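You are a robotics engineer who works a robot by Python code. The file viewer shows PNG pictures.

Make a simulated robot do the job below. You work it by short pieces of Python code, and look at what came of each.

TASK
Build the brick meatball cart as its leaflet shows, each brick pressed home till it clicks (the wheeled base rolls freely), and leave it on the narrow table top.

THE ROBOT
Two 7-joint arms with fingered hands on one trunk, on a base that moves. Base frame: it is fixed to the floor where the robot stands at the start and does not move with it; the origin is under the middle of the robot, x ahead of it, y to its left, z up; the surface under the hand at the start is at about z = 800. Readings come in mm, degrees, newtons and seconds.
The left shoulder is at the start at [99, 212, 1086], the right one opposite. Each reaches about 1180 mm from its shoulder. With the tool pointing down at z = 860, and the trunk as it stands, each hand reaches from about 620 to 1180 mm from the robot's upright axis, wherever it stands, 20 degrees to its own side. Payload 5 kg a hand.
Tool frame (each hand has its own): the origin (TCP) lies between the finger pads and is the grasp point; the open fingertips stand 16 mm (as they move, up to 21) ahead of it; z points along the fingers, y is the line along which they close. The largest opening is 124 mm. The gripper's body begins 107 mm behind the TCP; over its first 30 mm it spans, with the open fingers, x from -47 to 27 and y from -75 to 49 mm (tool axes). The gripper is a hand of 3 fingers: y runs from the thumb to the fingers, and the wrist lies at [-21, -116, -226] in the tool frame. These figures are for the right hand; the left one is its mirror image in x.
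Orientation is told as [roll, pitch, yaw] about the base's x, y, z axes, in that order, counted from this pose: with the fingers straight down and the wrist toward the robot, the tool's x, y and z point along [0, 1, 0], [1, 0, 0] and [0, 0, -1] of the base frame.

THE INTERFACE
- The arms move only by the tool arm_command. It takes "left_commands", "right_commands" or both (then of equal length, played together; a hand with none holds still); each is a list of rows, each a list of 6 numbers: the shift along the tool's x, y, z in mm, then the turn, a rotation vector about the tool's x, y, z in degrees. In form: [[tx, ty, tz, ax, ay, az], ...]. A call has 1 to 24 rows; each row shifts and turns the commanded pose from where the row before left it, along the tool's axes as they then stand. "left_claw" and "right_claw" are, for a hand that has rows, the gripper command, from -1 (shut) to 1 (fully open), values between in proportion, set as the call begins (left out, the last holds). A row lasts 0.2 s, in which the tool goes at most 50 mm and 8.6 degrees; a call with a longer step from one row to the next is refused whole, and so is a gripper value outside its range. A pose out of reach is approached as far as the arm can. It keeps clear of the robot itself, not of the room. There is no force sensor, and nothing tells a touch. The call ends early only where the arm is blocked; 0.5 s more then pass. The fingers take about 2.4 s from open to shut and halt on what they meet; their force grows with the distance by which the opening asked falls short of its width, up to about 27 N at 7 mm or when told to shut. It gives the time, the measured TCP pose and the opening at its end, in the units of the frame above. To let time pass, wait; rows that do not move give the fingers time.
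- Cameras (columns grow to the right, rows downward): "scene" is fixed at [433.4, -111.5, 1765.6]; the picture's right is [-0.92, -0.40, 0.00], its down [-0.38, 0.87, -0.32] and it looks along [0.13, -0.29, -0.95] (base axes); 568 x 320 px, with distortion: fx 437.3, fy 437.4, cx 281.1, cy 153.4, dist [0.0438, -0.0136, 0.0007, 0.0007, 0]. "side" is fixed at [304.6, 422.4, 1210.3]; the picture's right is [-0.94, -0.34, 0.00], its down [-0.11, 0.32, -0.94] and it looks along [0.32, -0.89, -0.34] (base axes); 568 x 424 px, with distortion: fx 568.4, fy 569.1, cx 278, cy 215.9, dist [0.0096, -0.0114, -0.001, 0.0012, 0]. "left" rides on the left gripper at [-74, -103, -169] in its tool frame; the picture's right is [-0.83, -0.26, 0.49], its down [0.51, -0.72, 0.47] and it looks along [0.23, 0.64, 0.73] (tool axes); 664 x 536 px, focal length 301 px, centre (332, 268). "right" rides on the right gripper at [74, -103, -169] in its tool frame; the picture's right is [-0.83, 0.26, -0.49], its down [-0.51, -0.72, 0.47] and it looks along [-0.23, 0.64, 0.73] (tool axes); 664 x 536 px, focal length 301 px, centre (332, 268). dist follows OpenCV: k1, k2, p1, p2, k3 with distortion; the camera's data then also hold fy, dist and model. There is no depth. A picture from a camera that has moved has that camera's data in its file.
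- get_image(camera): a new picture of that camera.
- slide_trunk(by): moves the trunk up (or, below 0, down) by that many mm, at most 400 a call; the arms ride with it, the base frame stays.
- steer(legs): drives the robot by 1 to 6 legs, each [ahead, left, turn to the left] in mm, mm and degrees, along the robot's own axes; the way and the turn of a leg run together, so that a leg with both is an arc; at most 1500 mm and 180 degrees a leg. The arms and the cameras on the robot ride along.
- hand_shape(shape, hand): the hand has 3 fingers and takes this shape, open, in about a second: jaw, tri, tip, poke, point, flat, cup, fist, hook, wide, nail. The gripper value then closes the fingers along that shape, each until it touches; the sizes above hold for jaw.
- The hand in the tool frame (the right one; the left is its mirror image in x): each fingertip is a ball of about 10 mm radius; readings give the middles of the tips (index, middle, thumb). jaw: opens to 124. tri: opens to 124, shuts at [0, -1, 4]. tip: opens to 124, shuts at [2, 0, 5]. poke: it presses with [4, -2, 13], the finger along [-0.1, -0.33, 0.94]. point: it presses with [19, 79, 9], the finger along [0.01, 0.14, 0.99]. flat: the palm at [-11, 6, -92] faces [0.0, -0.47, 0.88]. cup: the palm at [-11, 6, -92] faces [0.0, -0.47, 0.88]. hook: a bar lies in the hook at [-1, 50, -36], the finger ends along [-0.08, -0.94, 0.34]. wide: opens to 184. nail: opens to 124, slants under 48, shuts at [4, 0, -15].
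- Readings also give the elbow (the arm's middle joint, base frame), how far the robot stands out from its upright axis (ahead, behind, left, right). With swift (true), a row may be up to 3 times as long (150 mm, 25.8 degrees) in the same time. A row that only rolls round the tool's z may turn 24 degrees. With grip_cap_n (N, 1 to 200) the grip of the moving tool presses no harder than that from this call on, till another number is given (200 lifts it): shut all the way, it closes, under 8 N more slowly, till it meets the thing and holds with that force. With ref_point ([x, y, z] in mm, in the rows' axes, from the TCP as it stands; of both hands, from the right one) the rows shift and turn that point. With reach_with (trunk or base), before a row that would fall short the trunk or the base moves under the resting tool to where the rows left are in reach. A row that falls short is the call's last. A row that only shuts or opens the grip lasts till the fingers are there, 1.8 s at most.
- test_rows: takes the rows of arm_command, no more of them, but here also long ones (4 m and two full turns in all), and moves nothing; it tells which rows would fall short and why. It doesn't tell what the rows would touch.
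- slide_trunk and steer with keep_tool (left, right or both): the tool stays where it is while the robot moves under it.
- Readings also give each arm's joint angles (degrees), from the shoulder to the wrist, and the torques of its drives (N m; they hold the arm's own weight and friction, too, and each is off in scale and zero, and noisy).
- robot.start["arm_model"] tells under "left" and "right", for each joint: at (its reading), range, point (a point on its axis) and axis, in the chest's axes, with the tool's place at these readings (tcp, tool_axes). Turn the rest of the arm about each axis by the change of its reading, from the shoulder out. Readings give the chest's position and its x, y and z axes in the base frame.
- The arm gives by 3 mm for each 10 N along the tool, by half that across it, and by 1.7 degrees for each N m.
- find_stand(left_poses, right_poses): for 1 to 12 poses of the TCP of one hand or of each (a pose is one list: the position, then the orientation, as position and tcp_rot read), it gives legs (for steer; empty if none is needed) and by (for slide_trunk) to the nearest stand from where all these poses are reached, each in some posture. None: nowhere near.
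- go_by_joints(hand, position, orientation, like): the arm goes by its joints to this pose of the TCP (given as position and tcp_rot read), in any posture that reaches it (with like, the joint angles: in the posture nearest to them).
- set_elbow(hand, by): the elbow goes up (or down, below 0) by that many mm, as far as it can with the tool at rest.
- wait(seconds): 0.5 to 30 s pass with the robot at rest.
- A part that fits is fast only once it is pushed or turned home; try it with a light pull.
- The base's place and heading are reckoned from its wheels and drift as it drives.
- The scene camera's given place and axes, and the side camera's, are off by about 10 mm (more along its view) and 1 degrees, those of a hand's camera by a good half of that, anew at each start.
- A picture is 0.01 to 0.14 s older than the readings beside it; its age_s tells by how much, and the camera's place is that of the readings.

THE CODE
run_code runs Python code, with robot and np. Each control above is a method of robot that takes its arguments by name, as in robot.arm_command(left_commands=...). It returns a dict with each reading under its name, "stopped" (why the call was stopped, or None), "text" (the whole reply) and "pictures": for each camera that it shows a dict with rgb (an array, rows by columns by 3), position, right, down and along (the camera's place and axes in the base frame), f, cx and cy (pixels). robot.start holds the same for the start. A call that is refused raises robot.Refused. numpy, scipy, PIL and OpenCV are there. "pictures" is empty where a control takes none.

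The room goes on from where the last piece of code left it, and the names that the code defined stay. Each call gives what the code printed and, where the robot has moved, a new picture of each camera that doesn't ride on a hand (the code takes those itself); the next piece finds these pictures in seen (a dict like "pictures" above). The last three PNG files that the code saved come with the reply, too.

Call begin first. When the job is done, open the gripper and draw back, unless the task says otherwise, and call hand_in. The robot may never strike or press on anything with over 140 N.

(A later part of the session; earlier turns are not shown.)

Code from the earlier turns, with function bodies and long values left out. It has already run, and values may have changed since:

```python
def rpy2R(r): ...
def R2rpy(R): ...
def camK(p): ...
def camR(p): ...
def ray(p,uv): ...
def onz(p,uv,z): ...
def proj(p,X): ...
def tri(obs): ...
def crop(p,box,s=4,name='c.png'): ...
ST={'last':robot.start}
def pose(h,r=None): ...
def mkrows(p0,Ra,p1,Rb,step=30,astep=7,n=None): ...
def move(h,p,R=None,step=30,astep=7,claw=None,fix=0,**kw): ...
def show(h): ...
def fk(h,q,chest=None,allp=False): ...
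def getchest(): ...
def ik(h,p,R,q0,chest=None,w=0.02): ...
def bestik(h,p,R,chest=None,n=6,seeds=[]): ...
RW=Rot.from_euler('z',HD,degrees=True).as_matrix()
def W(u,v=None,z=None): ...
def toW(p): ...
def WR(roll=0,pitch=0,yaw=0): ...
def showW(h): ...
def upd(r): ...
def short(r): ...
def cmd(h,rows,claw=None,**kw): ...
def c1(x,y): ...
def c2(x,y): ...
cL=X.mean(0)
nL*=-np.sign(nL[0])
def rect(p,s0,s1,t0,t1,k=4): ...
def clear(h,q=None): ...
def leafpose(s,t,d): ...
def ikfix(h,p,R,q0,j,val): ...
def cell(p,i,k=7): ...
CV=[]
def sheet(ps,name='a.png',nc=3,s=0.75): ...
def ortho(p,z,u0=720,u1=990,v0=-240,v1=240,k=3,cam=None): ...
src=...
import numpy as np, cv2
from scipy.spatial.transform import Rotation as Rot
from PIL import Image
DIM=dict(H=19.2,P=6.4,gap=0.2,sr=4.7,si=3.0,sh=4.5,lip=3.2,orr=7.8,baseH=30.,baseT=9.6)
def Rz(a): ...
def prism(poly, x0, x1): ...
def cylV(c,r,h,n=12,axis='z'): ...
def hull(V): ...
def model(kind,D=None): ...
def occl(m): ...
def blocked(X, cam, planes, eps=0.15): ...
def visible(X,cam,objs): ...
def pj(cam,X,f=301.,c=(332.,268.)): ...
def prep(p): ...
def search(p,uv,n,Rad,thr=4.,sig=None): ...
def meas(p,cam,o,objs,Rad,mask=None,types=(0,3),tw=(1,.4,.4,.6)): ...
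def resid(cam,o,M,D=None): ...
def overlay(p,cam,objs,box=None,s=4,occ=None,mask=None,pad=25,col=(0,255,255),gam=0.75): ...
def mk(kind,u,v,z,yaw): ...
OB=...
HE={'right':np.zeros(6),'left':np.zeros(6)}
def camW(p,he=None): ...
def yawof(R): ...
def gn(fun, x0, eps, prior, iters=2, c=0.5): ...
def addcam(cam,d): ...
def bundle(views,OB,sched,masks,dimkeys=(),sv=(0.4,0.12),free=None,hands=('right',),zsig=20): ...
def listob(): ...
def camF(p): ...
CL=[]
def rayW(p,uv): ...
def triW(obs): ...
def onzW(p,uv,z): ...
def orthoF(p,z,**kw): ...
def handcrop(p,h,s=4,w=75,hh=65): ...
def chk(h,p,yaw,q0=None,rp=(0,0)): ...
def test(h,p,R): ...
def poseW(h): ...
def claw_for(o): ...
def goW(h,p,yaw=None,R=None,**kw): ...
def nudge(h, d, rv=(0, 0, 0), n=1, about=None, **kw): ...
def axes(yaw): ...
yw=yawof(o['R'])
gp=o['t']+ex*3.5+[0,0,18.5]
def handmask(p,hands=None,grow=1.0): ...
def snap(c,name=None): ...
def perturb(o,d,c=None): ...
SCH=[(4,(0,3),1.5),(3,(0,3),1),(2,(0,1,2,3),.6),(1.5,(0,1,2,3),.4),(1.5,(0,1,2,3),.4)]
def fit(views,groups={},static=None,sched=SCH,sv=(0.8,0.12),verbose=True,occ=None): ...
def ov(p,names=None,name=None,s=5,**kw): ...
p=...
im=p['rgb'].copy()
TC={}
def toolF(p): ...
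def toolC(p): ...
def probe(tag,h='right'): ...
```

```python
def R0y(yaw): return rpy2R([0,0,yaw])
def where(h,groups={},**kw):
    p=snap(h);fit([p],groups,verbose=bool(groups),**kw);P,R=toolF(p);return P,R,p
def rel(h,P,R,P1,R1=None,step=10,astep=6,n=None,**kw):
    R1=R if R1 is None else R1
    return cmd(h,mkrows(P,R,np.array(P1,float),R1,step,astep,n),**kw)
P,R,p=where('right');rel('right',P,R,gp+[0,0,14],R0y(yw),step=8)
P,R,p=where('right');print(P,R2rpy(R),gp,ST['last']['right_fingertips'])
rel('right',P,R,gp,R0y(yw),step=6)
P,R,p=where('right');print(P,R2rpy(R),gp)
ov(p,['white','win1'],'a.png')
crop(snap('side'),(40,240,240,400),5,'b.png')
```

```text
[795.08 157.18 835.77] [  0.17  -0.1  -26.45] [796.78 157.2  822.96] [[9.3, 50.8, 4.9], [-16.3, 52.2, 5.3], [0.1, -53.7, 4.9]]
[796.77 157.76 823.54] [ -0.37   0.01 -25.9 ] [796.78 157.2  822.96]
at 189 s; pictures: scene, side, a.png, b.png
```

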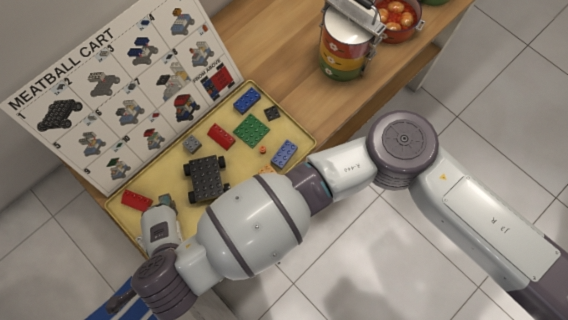

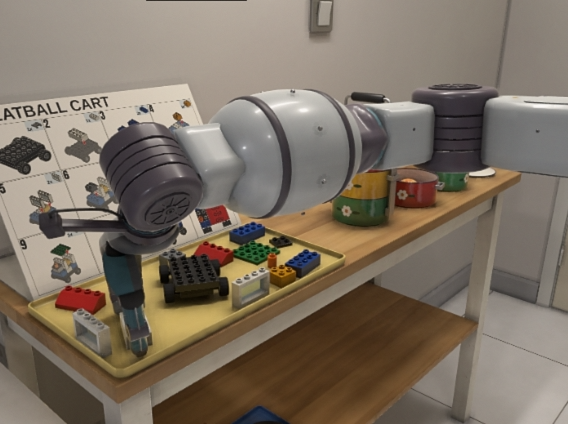

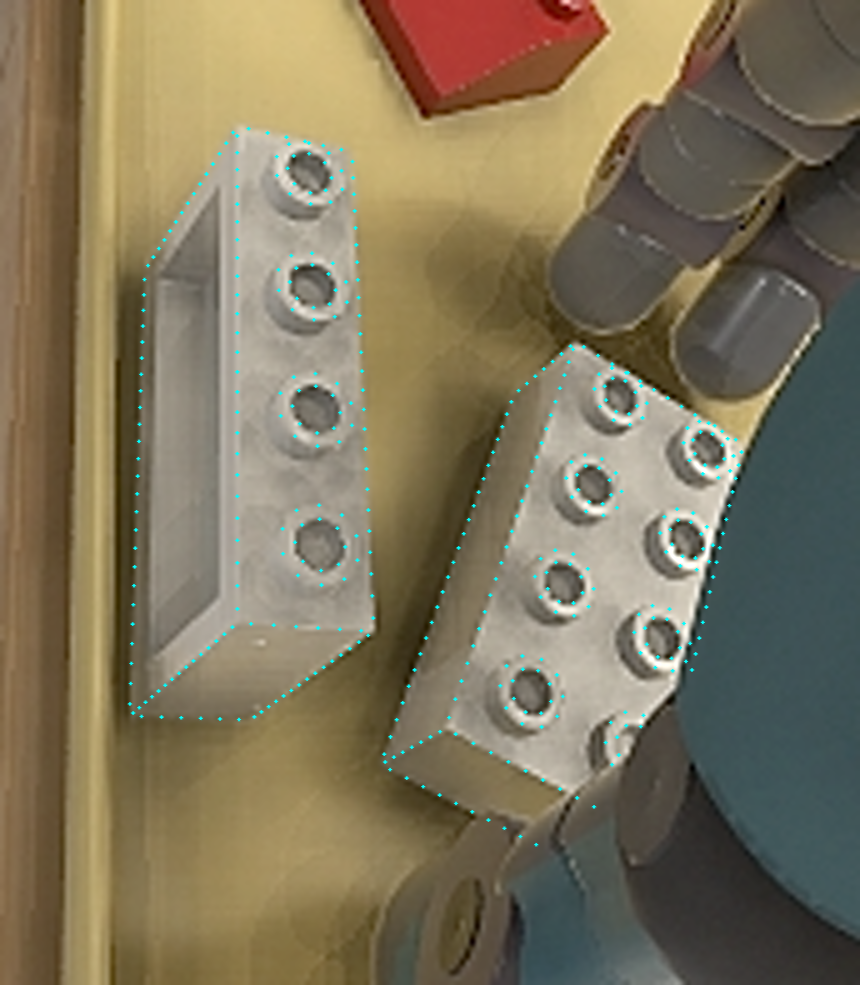

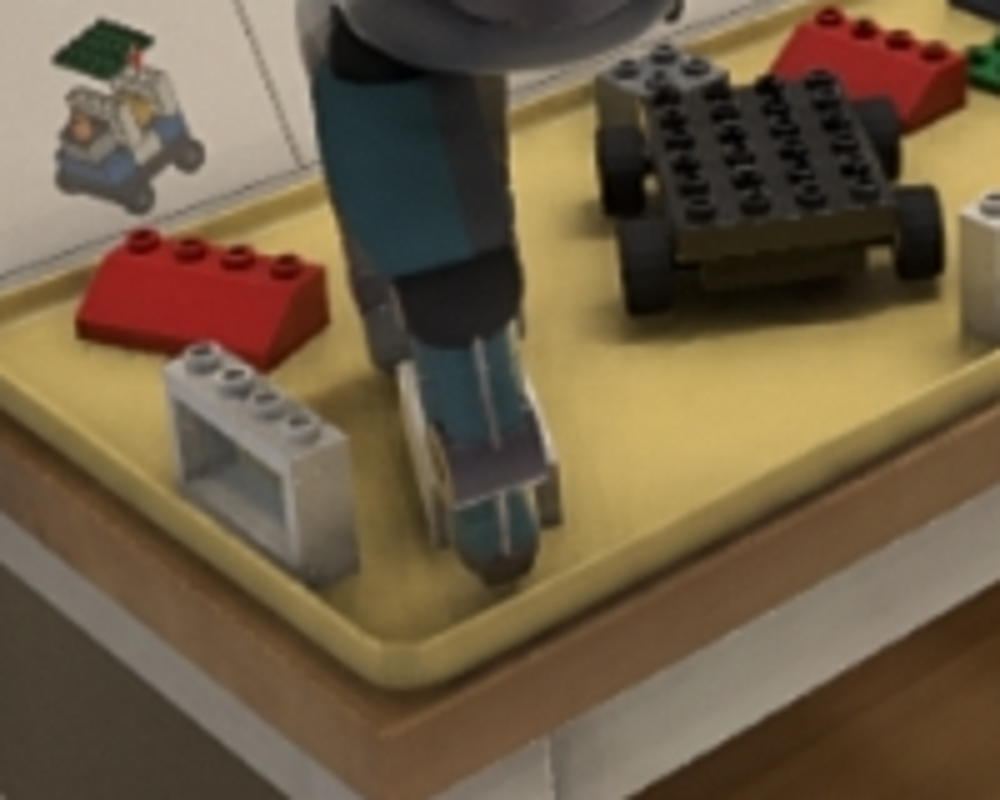

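```python
def grip(h,claw,cap=None,n=1):
    kw={} if cap is None else dict(grip_cap_n=cap)
    r=cmd(h,[[0]*6]*n,claw=claw,**kw);print(' grip',r[h+'_opening'],r[h+'_fingertips']);return r
FREE=[3,3,3,4,4,5];FLAT=[3,3,.01,.01,.01,4]
def inhand(n,P,R):
    o=OB[n];t=R.T@(o['t']-P);Rr_=R.T@o['R'];return t,Rr_
def tilt(R): # tilt vector (deg about u, v)
    z=R[:,2];return np.degrees([-z[1],z[0]])
def rep(n):
    o=OB[n];print(' ',n,o['t'],'yaw',round(yawof(o['R']),2),'tilt',tilt(o['R']))
grip('right',-1,6);grip('right',-1,6,3)
P,R,p=where('right',{'w':(['white'],FREE)});rep('white');print(P)
grip('right',-1,200,3)
P,R,p=where('right',{'w':(['white'],FREE)});rep('white');print(P)
ov(p,['white','win1'],'a.png')
```

```text
grip 60.2 [[7.4, 37.7, 5.7], [-16.5, 38.4, 4.1], [0.5, -42.5, 3.2]]
 grip 58.6 [[9.2, 38.2, 5.5], [-16.5, 38.4, 4.1], [0.7, -42.0, 4.2]]
 fit {'white': ['172:0.11']}
   w d [-0.89  0.42 -0.62  0.01 -0.74 -0.65] sd [0.58 0.68 0.99 0.53 0.73 0.33]
   dv [[0.45, -0.33, -0.36, 0.04, 0.03, 0.03]]
  white [794.36 154.48 803.84] yaw -26.73 tilt [ 0.01 -0.74]
[796.74 157.5  823.52]
 grip 54.6 [[8.4, 36.9, 5.2], [-15.9, 37.7, 5.5], [0.2, -41.4, 3.9]]
 fit {'white': ['164:0.15']}
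   w d [ 0.16 -0.12 -0.14  0.39  0.06  0.21] sd [0.6  0.68 1.   0.57 0.8  0.35]
   dv [[0.43, -0.24, -0.32, 0.04, 0.03, 0.02]]
  white [794.52 154.36 803.69] yaw -26.52 tilt [ 0.4  -0.68]
[796.74 157.51 823.55]
at 192 s; pictures: scene, side, a.png
```

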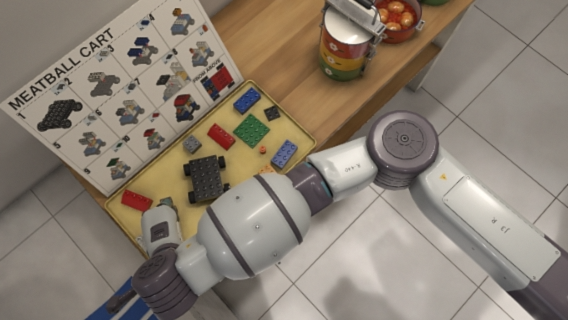

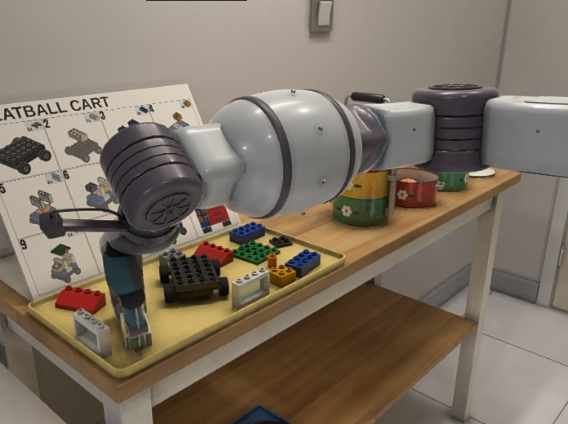

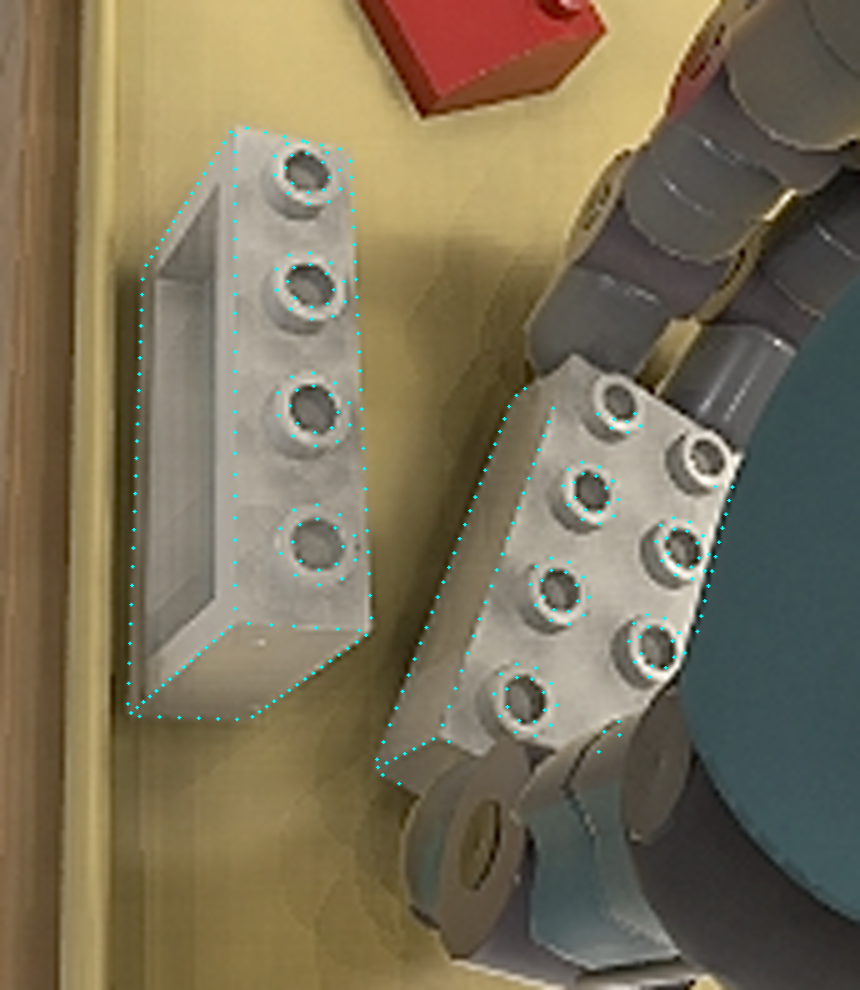

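```python
HOLD={}
def hold(h,n,P,R): HOLD[h]=(n,)+inhand(n,P,R)
def carry(h):
    if h in HOLD:
        n,t,Rr_=HOLD[h];P,R=poseW(h);OB[n]=dict(kind=OB[n]['kind'],t=P+R@t,R=R@Rr_)
OB['white']=mk('b24',794.9,154.2,804.46,-26.4);hold('right','white',P,R)
def chains(h,tips,shape):
    sx=1 if h=='right' else -1
    I,M,T=[np.array(t,float) for t in tips]
    tb=[(T*[1,.6,1]+[0,-28,-55],15),(T*[1,.35,0]+[2*sx,-32,-80],22),(np.array([5*sx,-33,-112.]),20)]
    ch=[[(T,11),(T+[0,-13,-21],14)]+tb]
    if shape=='nail':ch=[[(T,11),(T+[0,-26,-7],14)]+[(a+[0,-8,5],b) for a,b in tb],[(I,10),(I+[0,17,-12],11),(I+[2*sx,28,-35],12),(np.array([10*sx,30,-100.]),13)]]
    else:ch.append([(I,10),(I+[0,9,-20],11),(I+[2*sx,15,-45],12),(np.array([10*sx,30,-100.]),13)])
    if shape in('jaw','tri','wide'):ch.append([(M,10),(M+[0,9,-20],11),(M+[0,15,-45],12),(np.array([-16*sx,30,-100.]),13)])
    else:ch.append([(M,10),(M+[0,15,14],11),(M+[0,42,12],12)])
    return ch
def handmask(p,hands=None,grow=1.0):
    m=np.full((536,664),1e4,'f4');cam=camW(p);h=p['hand']
    poly=np.array([(664,184),(545,178),(450,156),(410,168),(400,215),(420,300),(495,335),(550,405),(664,485)])
    if h=='left':poly=np.c_[664-poly[:,0],poly[:,1]-3]
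    cv2.fillPoly(m,[poly],1.);S=[]
    for hh in(hands or ['left','right']):
        P,R,tips,shape=p['H'][hh]
        if hh==h:P,R=toolC(p)
        for c in chains(hh,tips,shape):
            for (a,ra),(b,rb) in zip(c[:-1],c[1:]):
                for s in np.linspace(0,1,8):S.append((P+R@(a+(b-a)*s),(ra+(rb-ra)*s)+grow))
    S.sort(key=lambda s:-np.linalg.norm(s[0]-cam[0]));m2=np.full((536,664),1e4,'f4')
    for X,rr in S:
        d=X-cam[0];L=np.linalg.norm(d)
        if d@cam[1][:,2]<rr*2:continue
        e1=np.cross(d,[0.3,0.5,0.8]);e1/=np.linalg.norm(e1);e2=np.cross(d/L,e1);an=np.arange(14)*2*np.pi/14
        q=pj(cam,X+rr*(np.cos(an)[:,None]*e1+np.sin(an)[:,None]*e2))
        cv2.fillConvexPoly(m2,np.clip(q,-3000,3000).round().astype('i4'),float(L))
    return np.minimum(m,m2)
src=src.replace("if mask is not None:ok[ok]&=~mask[uv[ok,1].round().astype(int),uv[ok,0].round().astype(int)]",
"""if mask is not None:
        mv=mask[uv[ok,1].round().astype(int),uv[ok,0].round().astype(int)]
        ok[ok]&=(~mv if mask.dtype==bool else mv>np.linalg.norm(X[ok]-cam[0],axis=1))""")
src=src.replace("allp.append(pj(cam,X))","allp.append(np.c_[pj(cam,X),np.linalg.norm(X-cam[0],axis=1)])").replace("for x,y in uv:","for x,y,dd in uv:").replace("and mask[int(round(y)),int(round(x))]:continue","and (mask[int(round(y)),int(round(x))] if mask.dtype==bool else mask[int(round(y)),int(round(x))]<dd):continue")
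D_=dict(DIM);exec(src);DIM.update(D_)
def spheres(h,P,R,tips=None,shape='jaw'):
    sx=1 if h=='right' else -1
    tips=tips or ST['last'][h+'_fingertips']
    S=[s for c in chains(h,tips,shape) for s in c]+[(np.array([a*sx,b,c_]),r_) for a,b,c_,r_ in[(-3,25,-110,30),(-8,-10,-125,36),(-10,-50,-150,38),(-21,-83,-182,45),(-21,-116,-226,62),(78,-110,-178,27),(40,-105,-185,18)]]
    return np.array([P+R@s[0] for s in S]),np.array([s[1] for s in S],float)
def envclear(C,r):
    return min(((C-cL)@nL-r)[(C[:,1]<230)&(C[:,2]<1120)].min(initial=999),(C[:,2]-r-850)[(C[:,0]>690)&(C[:,1]<270)].min(initial=999))
def pairclear(A,B): return (np.linalg.norm(A[0][:,None]-B[0][None],axis=2)-A[1][:,None]-B[1][None]).min()
def obspose(h,tgt,az,el,dist,px,roll):
    a,e=np.radians([az,el]);d=-np.array([np.cos(a)*np.cos(e),np.sin(a)*np.cos(e),np.sin(e)]);C=tgt-d*dist
    rt=np.cross(d,[0,0,1.]);rt/=np.linalg.norm(rt);B=np.c_[rt,np.cross(d,rt),d]@Rz(roll)
    v=np.r_[(np.array(px)-[332,268])/301.,1];v/=np.linalg.norm(v)
    ax=np.cross(v,[0,0,1.]);Q=Rot.from_rotvec(ax/np.linalg.norm(ax)*np.arccos(v[2])).as_matrix()
    Rc=B@Q;t,Rt=TC[h];R=Rc@Rt.T;return C-R@t,R
def findobs(h,tgt,other,azs,els,dists,top=6,q0=None,minc=25,pxs=None):
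    out=[];q0=ST['last'][h+'_joint angles'] if q0 is None else q0
    for az in azs:
      for el in els:
        for dist in dists:
          for px in (pxs or [(560,200),(560,300),(560,400),(500,440),(400,450)]):
            if h=='right':px=(664-px[0],px[1])
            for roll in range(-60,61,15):
                P,R=obspose(h,tgt,az,el,dist,px,roll);S=spheres(h,P,R)
                c1,c2=envclear(*S),min(pairclear(S,o) for o in other)
                if c1>15 and c2>minc:out.append((dist,az,el,px,roll,round(c1),round(c2),P,R))
    res=[]
    for o in sorted(out,key=lambda o:o[0]-min(o[6],60)*.3+abs(o[4])*.1):
        q,e,m=ik(h,W(o[7]),RW@o[8],q0)
        if e<1 and m>12:
            res.append(o);print(o[:7],o[7].round(),R2rpy(o[8]).round(),q.round(),toW(fk(h,q,allp=True)[2][3]).round())
            if len(res)>=top:break
    return res
nudge('right',[0,0,60],n=5);carry('right')
P,R,p=where('right',{'w':(['white'],FREE)});rep('white');print(HOLD['right'][1],inhand('white',P,R)[0])
cy=yawof(OB['base']['R'])+90
r=goW('right',OB['base']['t']+[0,0,65],cy);showW('right');print(clear('right'));carry('right')
oth=[spheres('right',OB['base']['t']+[dx*np.cos(np.radians(cy-90)),dx*np.sin(np.radians(cy-90)),dz],R0y(cy)) for dx in(-32,0,32) for dz in(20,60)]
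res=findobs('left',OB['base']['t']+[0,0,10],oth,[110,125,140],[15,25],[220,250,280],top=10)
```

```text
fit {'white': ['178:0.12']}
   w d [-0.45  1.16 -0.38  0.44 -0.72 -0.53] sd [0.59 0.7  1.04 0.47 0.68 0.3 ]
   dv [[-0.54, -0.84, 0.1, -0.05, 0.07, -0.09]]
  white [795.21 155.02 865.54] yaw -26.92 tilt [ 0.27 -0.75]
[-3.66 -0.21 19.11] [-3.62 -0.87 19.42]
right t 197.0 W [843.62  17.81 899.7 ] [ 0.1 -0.6 58.7] open 54.0 q [121, 32, -78, 88, 88, -61, -4] elb [ 519. -433. 1058.]
[ 74. 157. 191.  90.]
(220, 125, 25, (560, 400), 0, 25, 47) [923. 119. 900.] [-35. -48.  -6.] [ 81.  44. -45.  97.  44. -13.  39.] [370. 526. 848.]
(220, 140, 25, (560, 400), 0, 25, 40) [894. 137. 900.] [-35. -48.   9.] [ 67.  36. -28. 109.  10. -31.  58.] [327. 479. 762.]
(220, 110, 25, (560, 400), 0, 25, 39) [946.  95. 900.] [-35. -48. -21.] [ 83.  35. -38.  83. 110. -26. -32.] [409. 474. 834.]
(220, 125, 15, (560, 200), 45, 25, 49) [922. 143. 899.] [ 26. -47. -53.] [ 83.  46. -45. 101.  40. -19.   5.] [369. 538. 864.]
(220, 110, 15, (560, 200), 45, 25, 47) [952. 118. 899.] [ 26. -47. -68.] [ 85.  38. -40.  87. 101. -26. -60.] [405. 494. 852.]
(220, 125, 15, (560, 300), 30, 29, 42) [916. 121. 907.] [  4. -58. -42.] [ 86.  48. -54.  98.  54.  -3.   9.] [372. 550. 886.]
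(220, 125, 15, (560, 400), 15, 16, 34) [912. 113. 923.] [-30. -65. -16.] [ 69.  32. -24.  95. 107. -16. -48.] [348. 452. 757.]
(220, 140, 15, (560, 400), 15, 16, 34) [885. 127. 923.] [-30. -65.  -1.] [ 87.  52. -62. 107. 127.  26. -51.] [353. 571. 897.]
(220, 140, 25, (560, 400), 15, 51, 34) [895. 118. 929.] [-18. -56. -11.] [ 71.  37. -31. 108.  17. -24.  42.] [343. 491. 785.]
(220, 140, 15, (560, 200), 45, 25, 43) [887. 159. 899.] [ 26. -47. -38.] [ 74.  43. -38. 112.   7. -36.  31.] [343. 525. 819.]
at 197 s; pictures: scene, side
```

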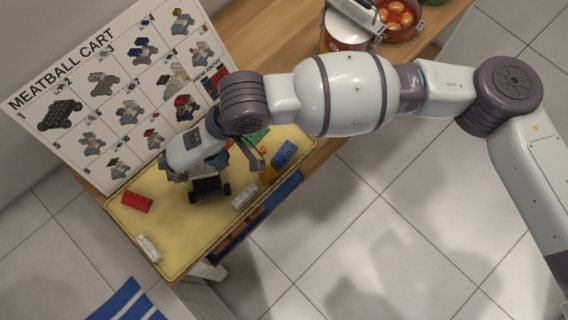

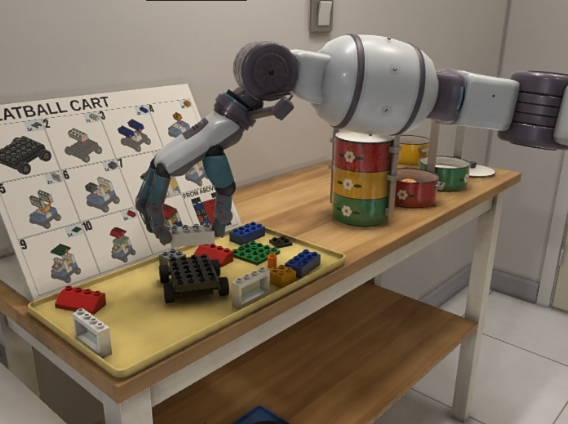

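```python
tg=OB['base']['t']+[0,0,10]
OP,OR=obspose('left',tg,125,27,230,(545,385),0);print(OP,R2rpy(OR),envclear(*spheres('left',OP,OR)),[pairclear(spheres('left',OP,OR),o).round() for o in oth])
r=goW('left',OP+[-50,110,70],R=OR);showW('left')
r=goW('left',OP,R=OR);showW('left');print(toW(fk('left',ST['last']['left_joint angles'],allp=True)[2]).round())
pl=snap('left','a.png');pr=snap('right')
fit([pr,pl],{'w':(['white'],FREE),'b':(['base'],FLAT)});rep('white');rep('base')
ov(pl,['white','base'],'b.png');ov(pr,['white','base'],'c.png')
```

```text
[915.7  121.51 899.  ] [-32.31 -44.51  -9.6 ] 25.519191614508713 [np.float64(47.0), np.float64(56.0), np.float64(47.0), np.float64(52.0), np.float64(48.0), np.float64(52.0)]
left t 199.2 W [866.37 232.82 967.7 ] [-32.  -45.   -9.8] open 6.9 q [83, 60, -42, 104, 77, -16, 18] elb [303. 616. 925.]
left t 200.8 W [914.02 120.51 902.1 ] [-32.3 -44.2  -9.7] open 6.9 q [80, 42, -40, 98, 55, -21, 26] elb [372. 523. 840.]
[[  96.  129. 1086.]
 [  96.  213. 1086.]
 [ 168.  310. 1009.]
 [ 369.  520.  838.]
 [ 500.  461.  861.]
 [ 732.  291.  948.]
 [ 777.  260.  944.]]
 fit {'white': ['184:0.16', '213:0.38'], 'base': ['337:0.16', '574:0.43']}
   w d [-2.89 -0.2   0.54  0.84  1.1  -0.67] sd [0.14 0.15 0.1  0.25 0.27 0.22]
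   b d [ 0.    0.08  0.    0.    0.   -0.01] sd [0.08 0.09 0.01 0.01 0.01 0.09]
   dv [[0.45, 0.63, -0.31, 0.05, -0.02, -0.05], [-0.57, -0.49, 0.27, 0.04, -0.13, 0.04]]
  white [843.83  15.71 881.12] yaw 57.52 tilt [1.6  1.18]
  base [842.17  17.93 836.29] yaw -31.05 tilt [0. 0.]
at 201 s; pictures: scene, side, a.png, b.png, c.png
```

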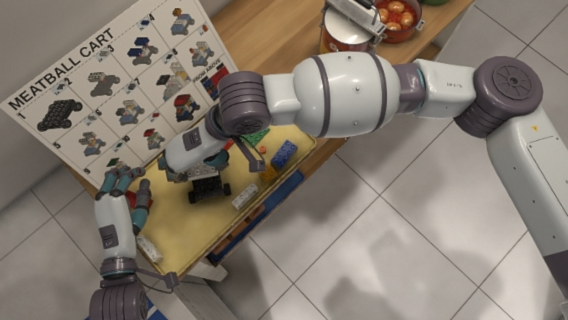

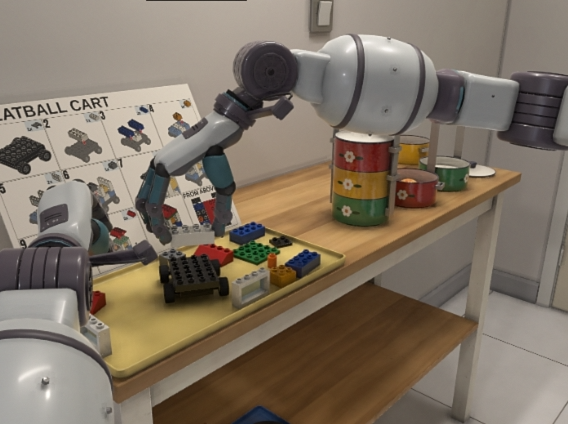

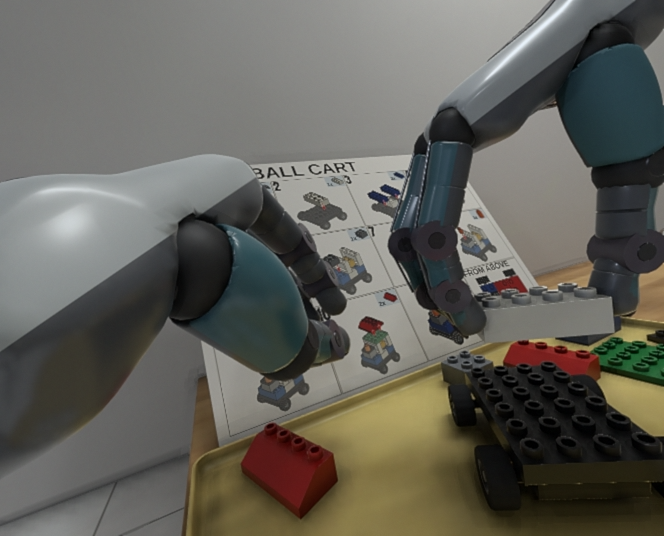

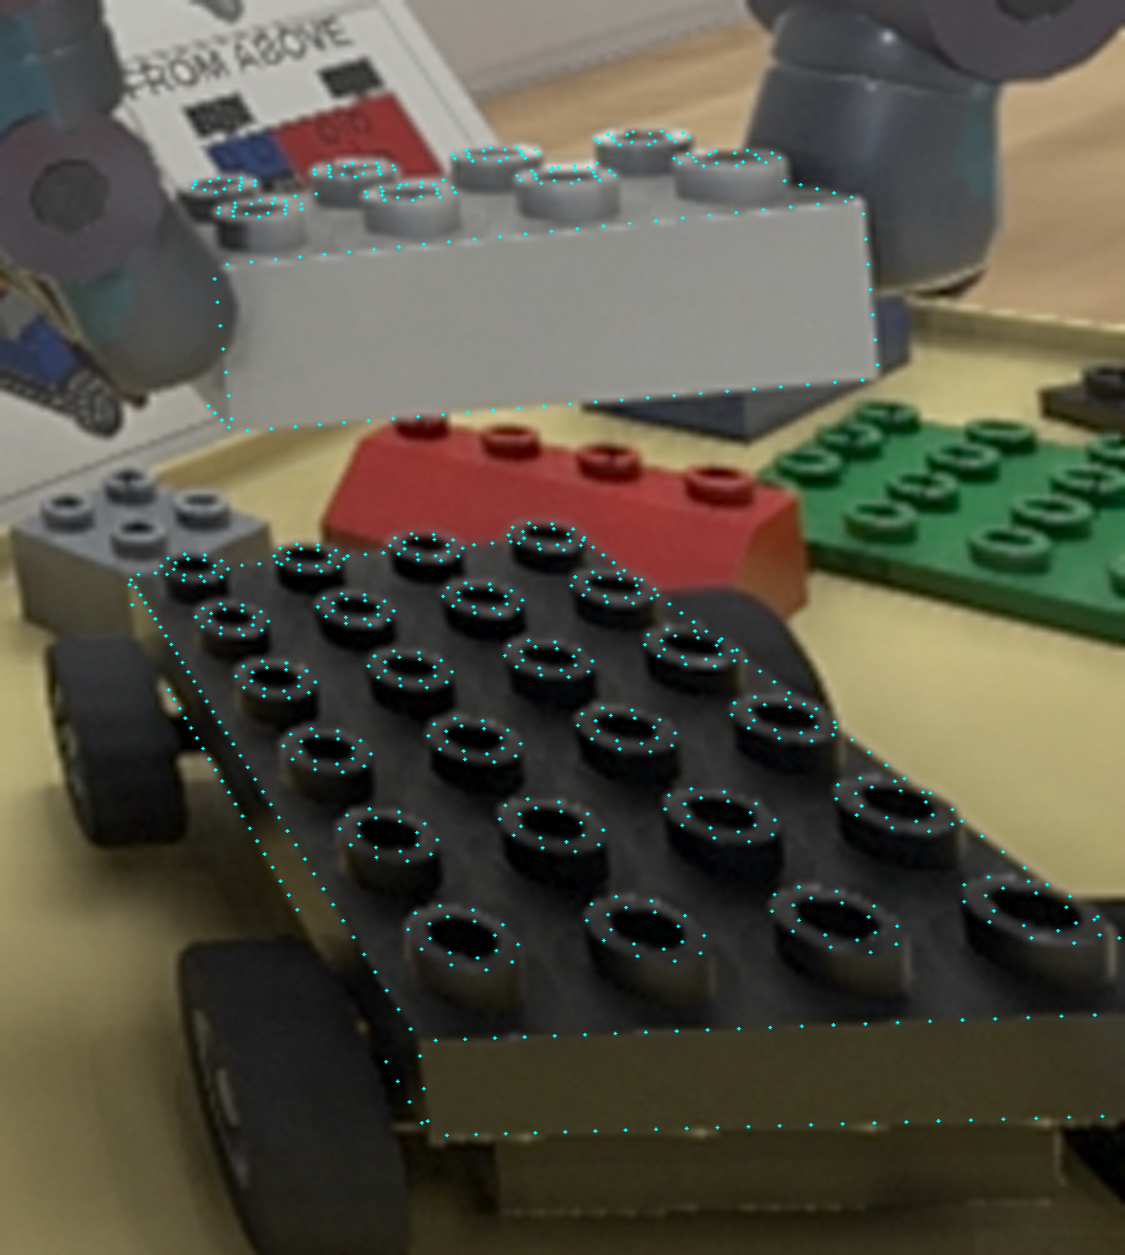

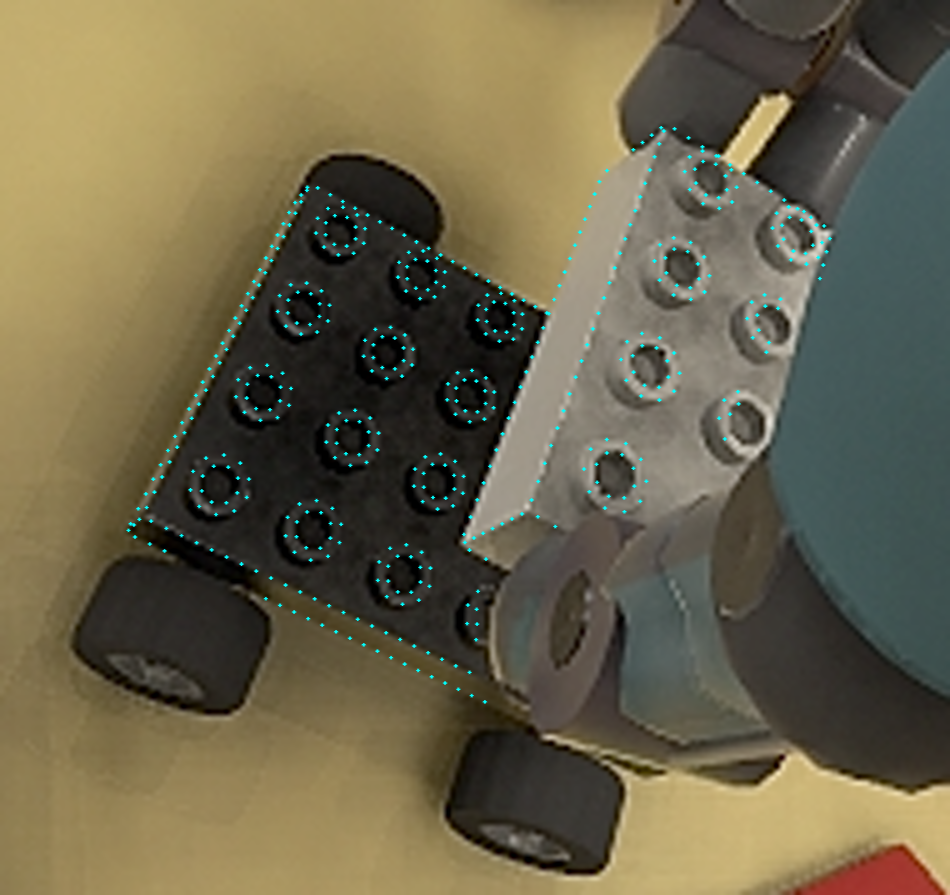

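```python
H_,P_=19.2,6.4
TG=dict(white=(0,0,0,90),blueF=(-32,0,0,90),blueR=(32,0,0,90),yellow=(16,0,H_,0),winF=(-8,0,H_,90),winR=(40,0,H_,90),grey=(-32,0,H_,0),black=(-32,0,2*H_,0),orange=(-40,-8,2*H_+P_,0),green=(16,0,3*H_,0),redF=(0,0,3*H_+P_,90),redR=(32,0,3*H_+P_,-90))
SYM={'b24':180,'win':180,'b22':90,'p22':90,'p44':90,'slope':360,'round':None}
CART=['base'];SLOT={}
def target(n,slot=None):
    b=OB['base'];X,Y,Z,a=TG[slot or SLOT[n]];o=OB[n];cur=yawof(b['R'].T@o['R']);s=SYM[o['kind']]
    a=cur if s is None else a+s*np.round((cur-a)/s)
    return b['t']+b['R']@[X,Y,Z],b['R']@Rz(a)
def err(n):
    t,R=target(n);o=OB[n];b=OB['base']['R']
    return b.T@(o['t']-t),b.T@np.degrees(Rot.from_matrix(o['R']@R.T).as_rotvec())
V={}
def look(h,n,cams=('right','left'),sig=FREE,csig=[1.5,1.5,.01,.01,.01,1],sched=SCH,verbose=False,docarry=True):
    if docarry:carry(h)
    for c in cams:V[c]=snap(c)
    g={'c':(CART,csig)}
    if n:g['p']=([n],sig)
    x,sd=fit([V[c] for c in cams],g,sched=sched,verbose=verbose)
    P,R=toolF(V[h]) if h in cams else poseW(h)
    if n and h in HOLD:hold(h,n,P,R)
    s=f"cart {OB['base']['t']} {yawof(OB['base']['R']):.2f} tool {P}"
    if n:
        e,a=err(n);s=f"{n} err {e} rot {a} sd {sd[6:9].max():.2f},{sd[9:].max():.2f} | "+s
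        if h in HOLD:s+=f" inhand {HOLD[h][1]}"
    print(s);return P,R
def correct(h,n,P,R,dz,gain=1,rot=1,off=(0,0),**kw):
    t,Rt=target(n);o=OB[n];t=t+OB['base']['R']@[off[0],off[1],dz]
    dR=Rot.from_rotvec(Rot.from_matrix(Rt@o['R'].T).as_rotvec()*rot).as_matrix()
    d=t-o['t'];d[:2]*=gain
    return rel(h,P,R,o['t']+d+dR@(P-o['t']),dR@R,**kw)
def both(names=None,name='a.png',s=4,cams=('right','left'),pad=22):
    ims=[ov(V[c],names,s=s,pad=pad) for c in cams];hh=max(i.shape[0] for i in ims)
    Image.fromarray(np.hstack([np.pad(i,((0,hh-i.shape[0]),(0,6),(0,0))) for i in ims])).save(name)
SLOT['white']='white'
OP,OR=obspose('left',tg,127,27,245,(530,385),0);print([pairclear(spheres('left',OP,OR),o).round() for o in oth],envclear(*spheres('left',OP,OR)))
goW('left',OP,R=OR)
hold('right','white',*toolF(pr))
P,R=look('right','white',verbose=True)
correct('right','white',P,R,20);P,R=look('right','white')
correct('right','white',P,R,13);P,R=look('right','white')
correct('right','white',P,R,8);P,R=look('right','white')
both(['white','base'])
```

```text
[np.float64(45.0), np.float64(51.0), np.float64(46.0), np.float64(48.0), np.float64(49.0), np.float64(50.0)] 31.920238829828918
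 fit {'base': ['338:0.15', '586:0.48'], 'white': ['185:0.19', '215:0.39']}
   c d [ 0.02 -0.01  0.    0.    0.   -0.03] sd [0.08 0.09 0.01 0.01 0.01 0.1 ]
   p d [-1.65  0.26  0.15  0.17  0.23  0.12] sd [0.15 0.15 0.11 0.26 0.29 0.22]
   dv [[0.48, 0.75, -0.25, 0.05, -0.01, -0.04], [-0.12, -1.01, 0.28, 0.11, -0.07, 0.06]]
white err [ 2.38 -1.21 44.92] rot [ 0.79  2.09 -1.32] sd 0.15,0.29 | cart [842.19  17.91 836.29] -31.07 tool [841.71  18.3  900.15] inhand [-3.05 -1.48 18.91]
white err [ 1.3  -0.22 19.01] rot [-0.36 -0.22  0.64] sd 0.14,0.28 | cart [842.14  17.99 836.29] -31.04 tool [840.48  20.48 874.17] inhand [-3.35 -1.47 18.99]
white err [ 0.43 -0.14 13.35] rot [-0.22  0.16  0.2 ] sd 0.14,0.28 | cart [842.13  17.98 836.29] -31.04 tool [839.85  20.88 868.58] inhand [-3.4  -1.41 19.03]
white err [ 0.7  -0.82  8.57] rot [ 0.42 -0.37  0.23] sd 0.14,0.29 | cart [842.06  18.01 836.3 ] -31.04 tool [839.46  20.   863.75] inhand [-3.43 -1.34 18.98]
at 204 s; pictures: scene, side, a.png
```

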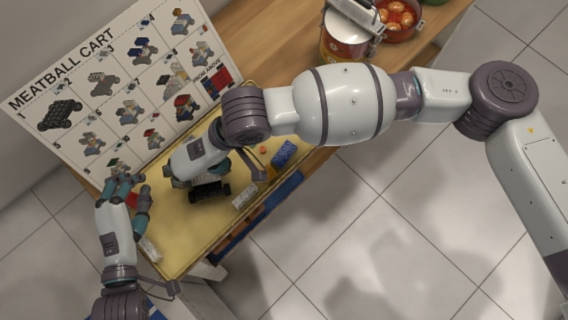

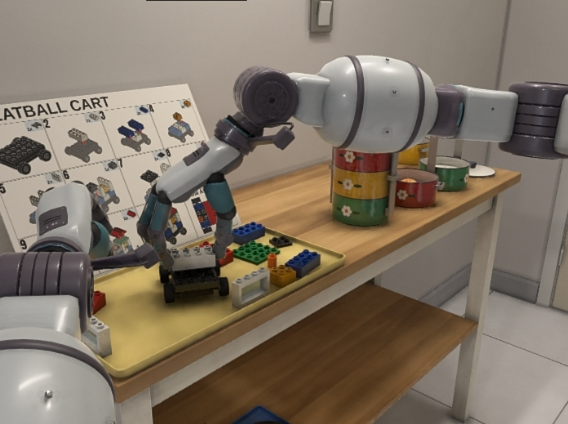

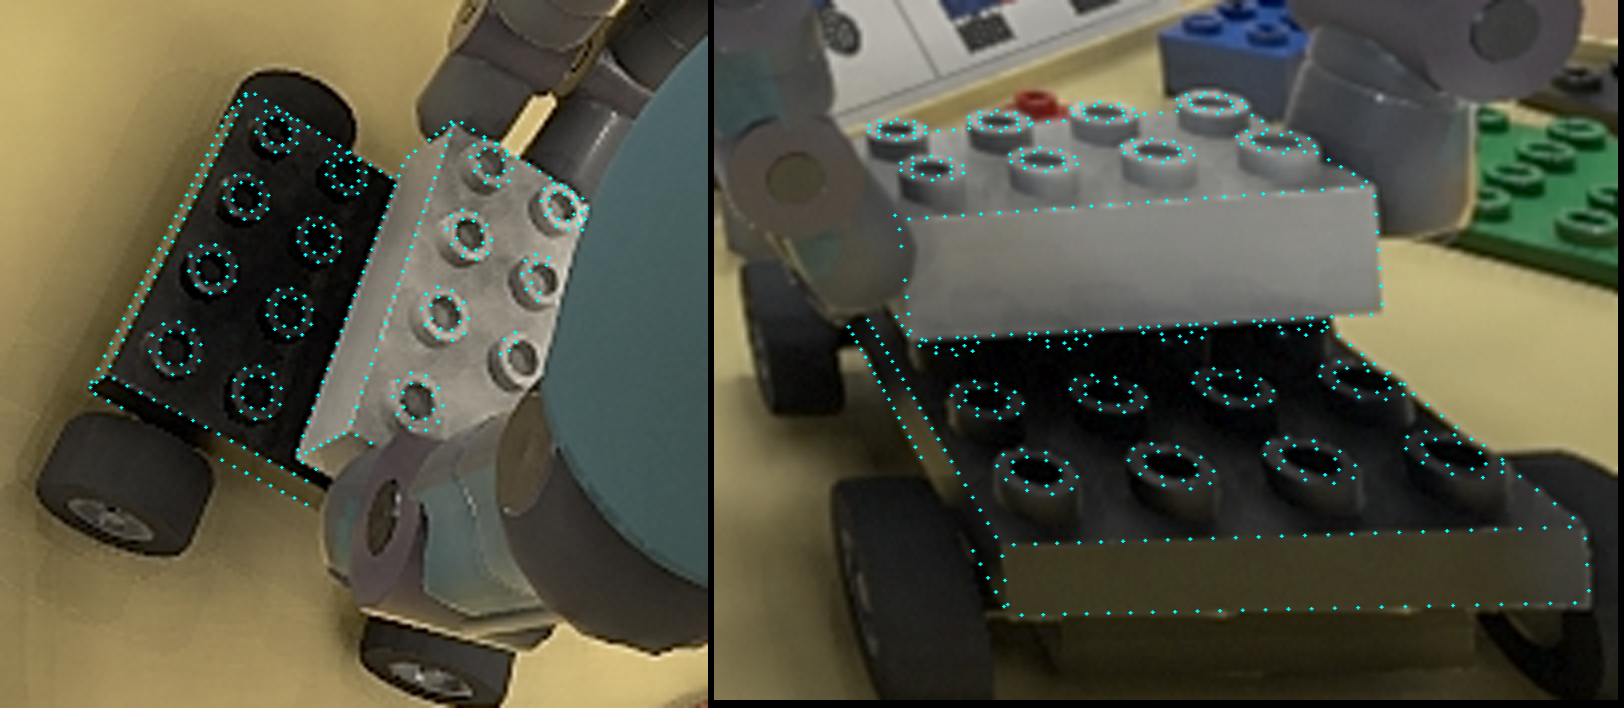

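```python
for dz in(6.5,6.5,6):
    correct('right','white',P,R,dz,gain=0.8,rot=0);P,R=look('right','white')
    e,a=err('white')
    if np.abs(e[:2]).max()<0.35:break
def tq(h): return np.array(ST['last'][h+'_joint torques'])
print(tq('right'))
for i in range(3):
    nudge('right',[0,0,-2]);P,R=look('right','white');print('   tq',tq('right'),ST['last']['right_fingertips'])
both(['white','base'])
```

```text
white err [-0.59 -0.51  6.55] rot [ 0.43 -0.14  0.39] sd 0.14,0.28 | cart [842.07  17.97 836.3 ] -31.08 tool [838.61  20.87 861.68] inhand [-3.34 -1.34 18.93]
white err [-0.35  0.62  5.48] rot [ 0.33 -0.32  0.41] sd 0.14,0.30 | cart [842.06  17.96 836.3 ] -31.08 tool [839.42  21.77 860.54] inhand [-3.35 -1.41 18.85]
white err [-0.36  0.5   5.58] rot [ 0.37 -0.36  0.39] sd 0.14,0.29 | cart [842.05  17.97 836.3 ] -31.05 tool [839.32  21.68 860.64] inhand [-3.36 -1.4  18.85]
[65.05  0.09 13.86  1.17  0.31  1.23  0.15]
white err [-0.66 -0.66  4.62] rot [ 0.48 -0.8  -0.34] sd 0.14,0.29 | cart [842.04  17.95 836.3 ] -31.10 tool [838.59  20.87 859.65] inhand [-3.27 -1.5  18.82]
   tq [64.22  0.22 13.31  2.43  0.27  1.42  0.05] [[9.1, 37.3, 5.2], [-15.9, 37.7, 5.5], [0.2, -41.4, 3.9]]
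white err [0.03 0.01 3.82] rot [ 0.44 -0.73  0.11] sd 0.14,0.29 | cart [841.67  18.29 836.3 ] -31.47 tool [839.19  21.45 858.76] inhand [-3.26 -1.55 18.73]
   tq [61.98 -1.19 13.03  1.51  0.27  1.07  0.21] [[7.7, 36.5, 4.8], [-15.9, 37.7, 5.5], [0.2, -41.4, 3.9]]
white err [ 0.05 -0.02  3.77] rot [ 0.35 -0.88  0.12] sd 0.14,0.29 | cart [841.48  18.42 836.3 ] -31.45 tool [838.99  21.57 858.61] inhand [-3.28 -1.57 18.63]
   tq [60.28  0.79 13.19  2.4   0.07  1.04  0.04] [[7.7, 36.5, 4.8], [-15.9, 37.7, 5.5], [0.2, -41.4, 3.9]]
at 206 s; pictures: scene, side, a.png
```

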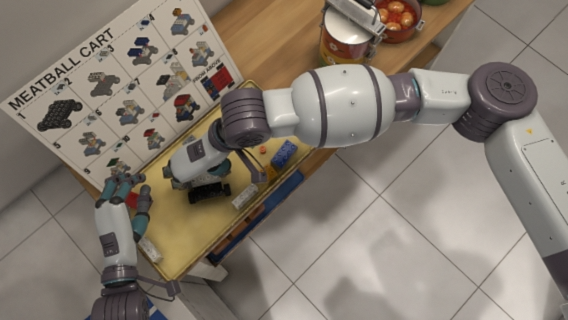

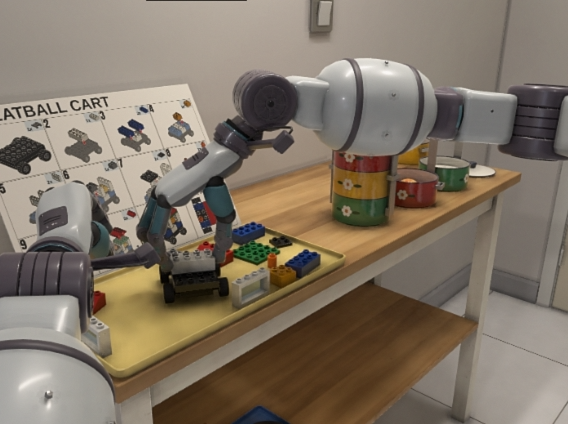

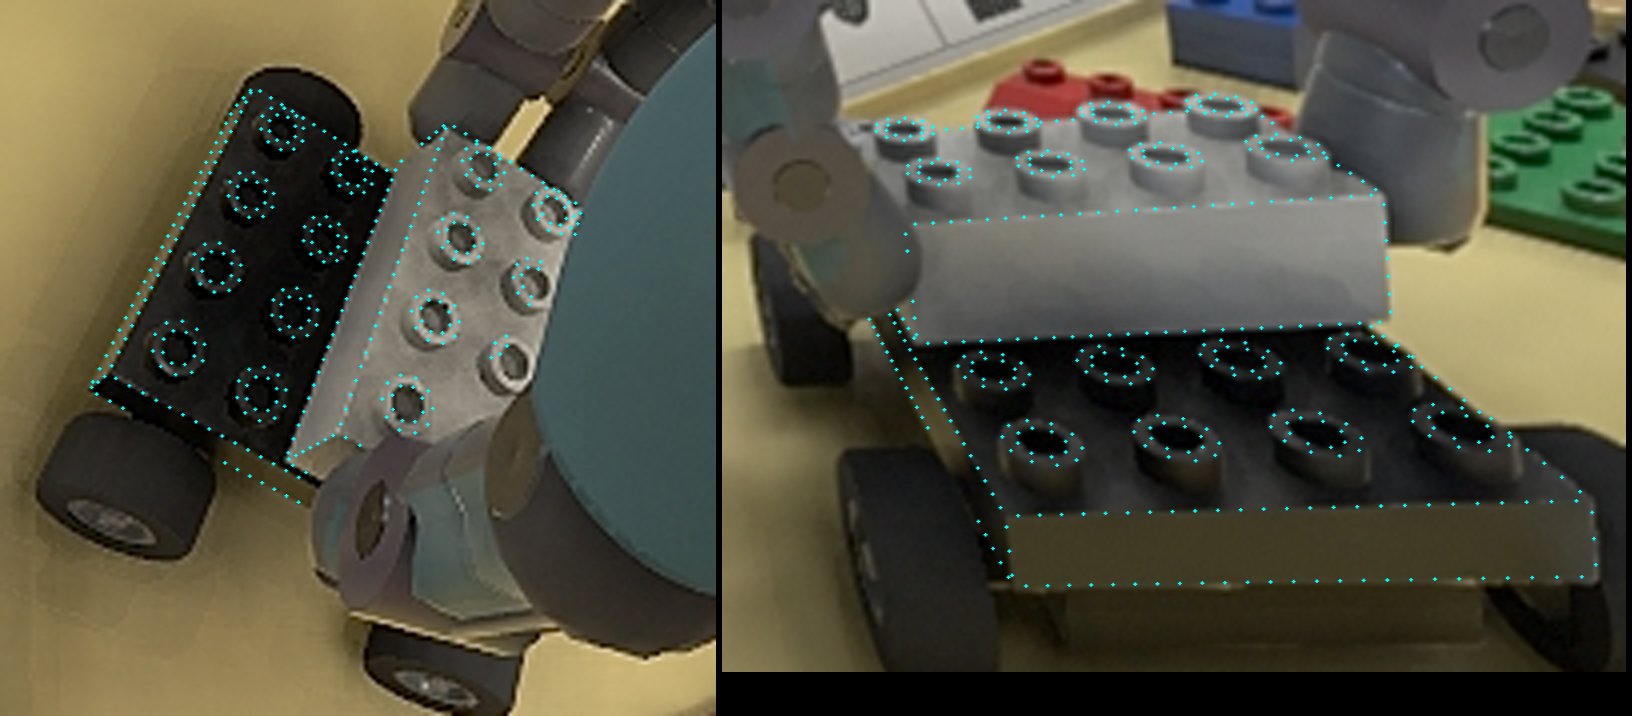

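```python
tot=6
for i in range(5):
    r=nudge('right',[0,0,-2]);tot+=2;P,R=look('right','white');print('   ',tot,'tq',tq('right'),ST['last']['right_fingertips'])
    if err('white')[0][2]<1 or short(r) or HOLD['right'][1][2]<16.5:break
both(['white','base'])
```

```text
white err [ 0.01 -0.05  3.67] rot [ 0.4  -1.02  0.09] sd 0.14,0.29 | cart [841.19  18.55 836.3 ] -31.43 tool [838.66  21.73 858.26] inhand [-3.27 -1.62 18.39]
    8 tq [56.77 -0.32 11.67  1.51  0.12  0.66  0.05] [[7.7, 36.5, 4.8], [-15.9, 37.7, 5.5], [0.2, -41.4, 3.9]]
white err [ 0.09 -0.07  3.48] rot [ 0.32 -1.41  0.14] sd 0.14,0.30 | cart [841.25  18.51 836.3 ] -31.48 tool [838.71  21.81 857.89] inhand [-3.4  -1.75 18.21]
    10 tq [52.82  0.41  9.58  1.77  0.19  0.14  0.01] [[7.7, 36.5, 4.8], [-15.9, 37.7, 5.5], [0.2, -41.4, 3.9]]
white err [ 0.03 -0.01  3.4 ] rot [ 0.48 -1.43  0.15] sd 0.14,0.29 | cart [840.8   18.79 836.3 ] -31.52 tool [838.24  22.21 857.63] inhand [-3.43 -1.8  18.03]
    12 tq [50.48 -0.76  9.49  1.5  -0.18 -0.02  0.1 ] [[7.7, 36.5, 4.8], [-15.9, 36.5, 3.8], [-0.1, -41.6, 3.1]]
white err [0.04 0.03 3.3 ] rot [ 0.52 -1.76  0.14] sd 0.14,0.29 | cart [840.91  18.68 836.3 ] -31.55 tool [838.37  22.25 857.33] inhand [-3.5  -1.89 17.84]
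    14 tq [48.8  -0.38  7.64  0.42 -0.19 -0.34  0.04] [[7.7, 36.5, 4.8], [-15.9, 36.5, 3.8], [-0.1, -41.6, 3.1]]
white err [ 0.13 -0.03  2.94] rot [ 0.62 -2.71  0.12] sd 0.14,0.31 | cart [841.2  18.6 836.3] -31.52 tool [838.45  22.28 856.84] inhand [-3.81 -1.97 17.71]
    16 tq [45.01  0.14  7.11  1.31 -0.2  -0.61  0.03] [[8.7, 36.5, 4.8], [-15.9, 36.5, 3.8], [-0.1, -41.6, 3.1]]
at 208 s; pictures: scene, side, a.png
```

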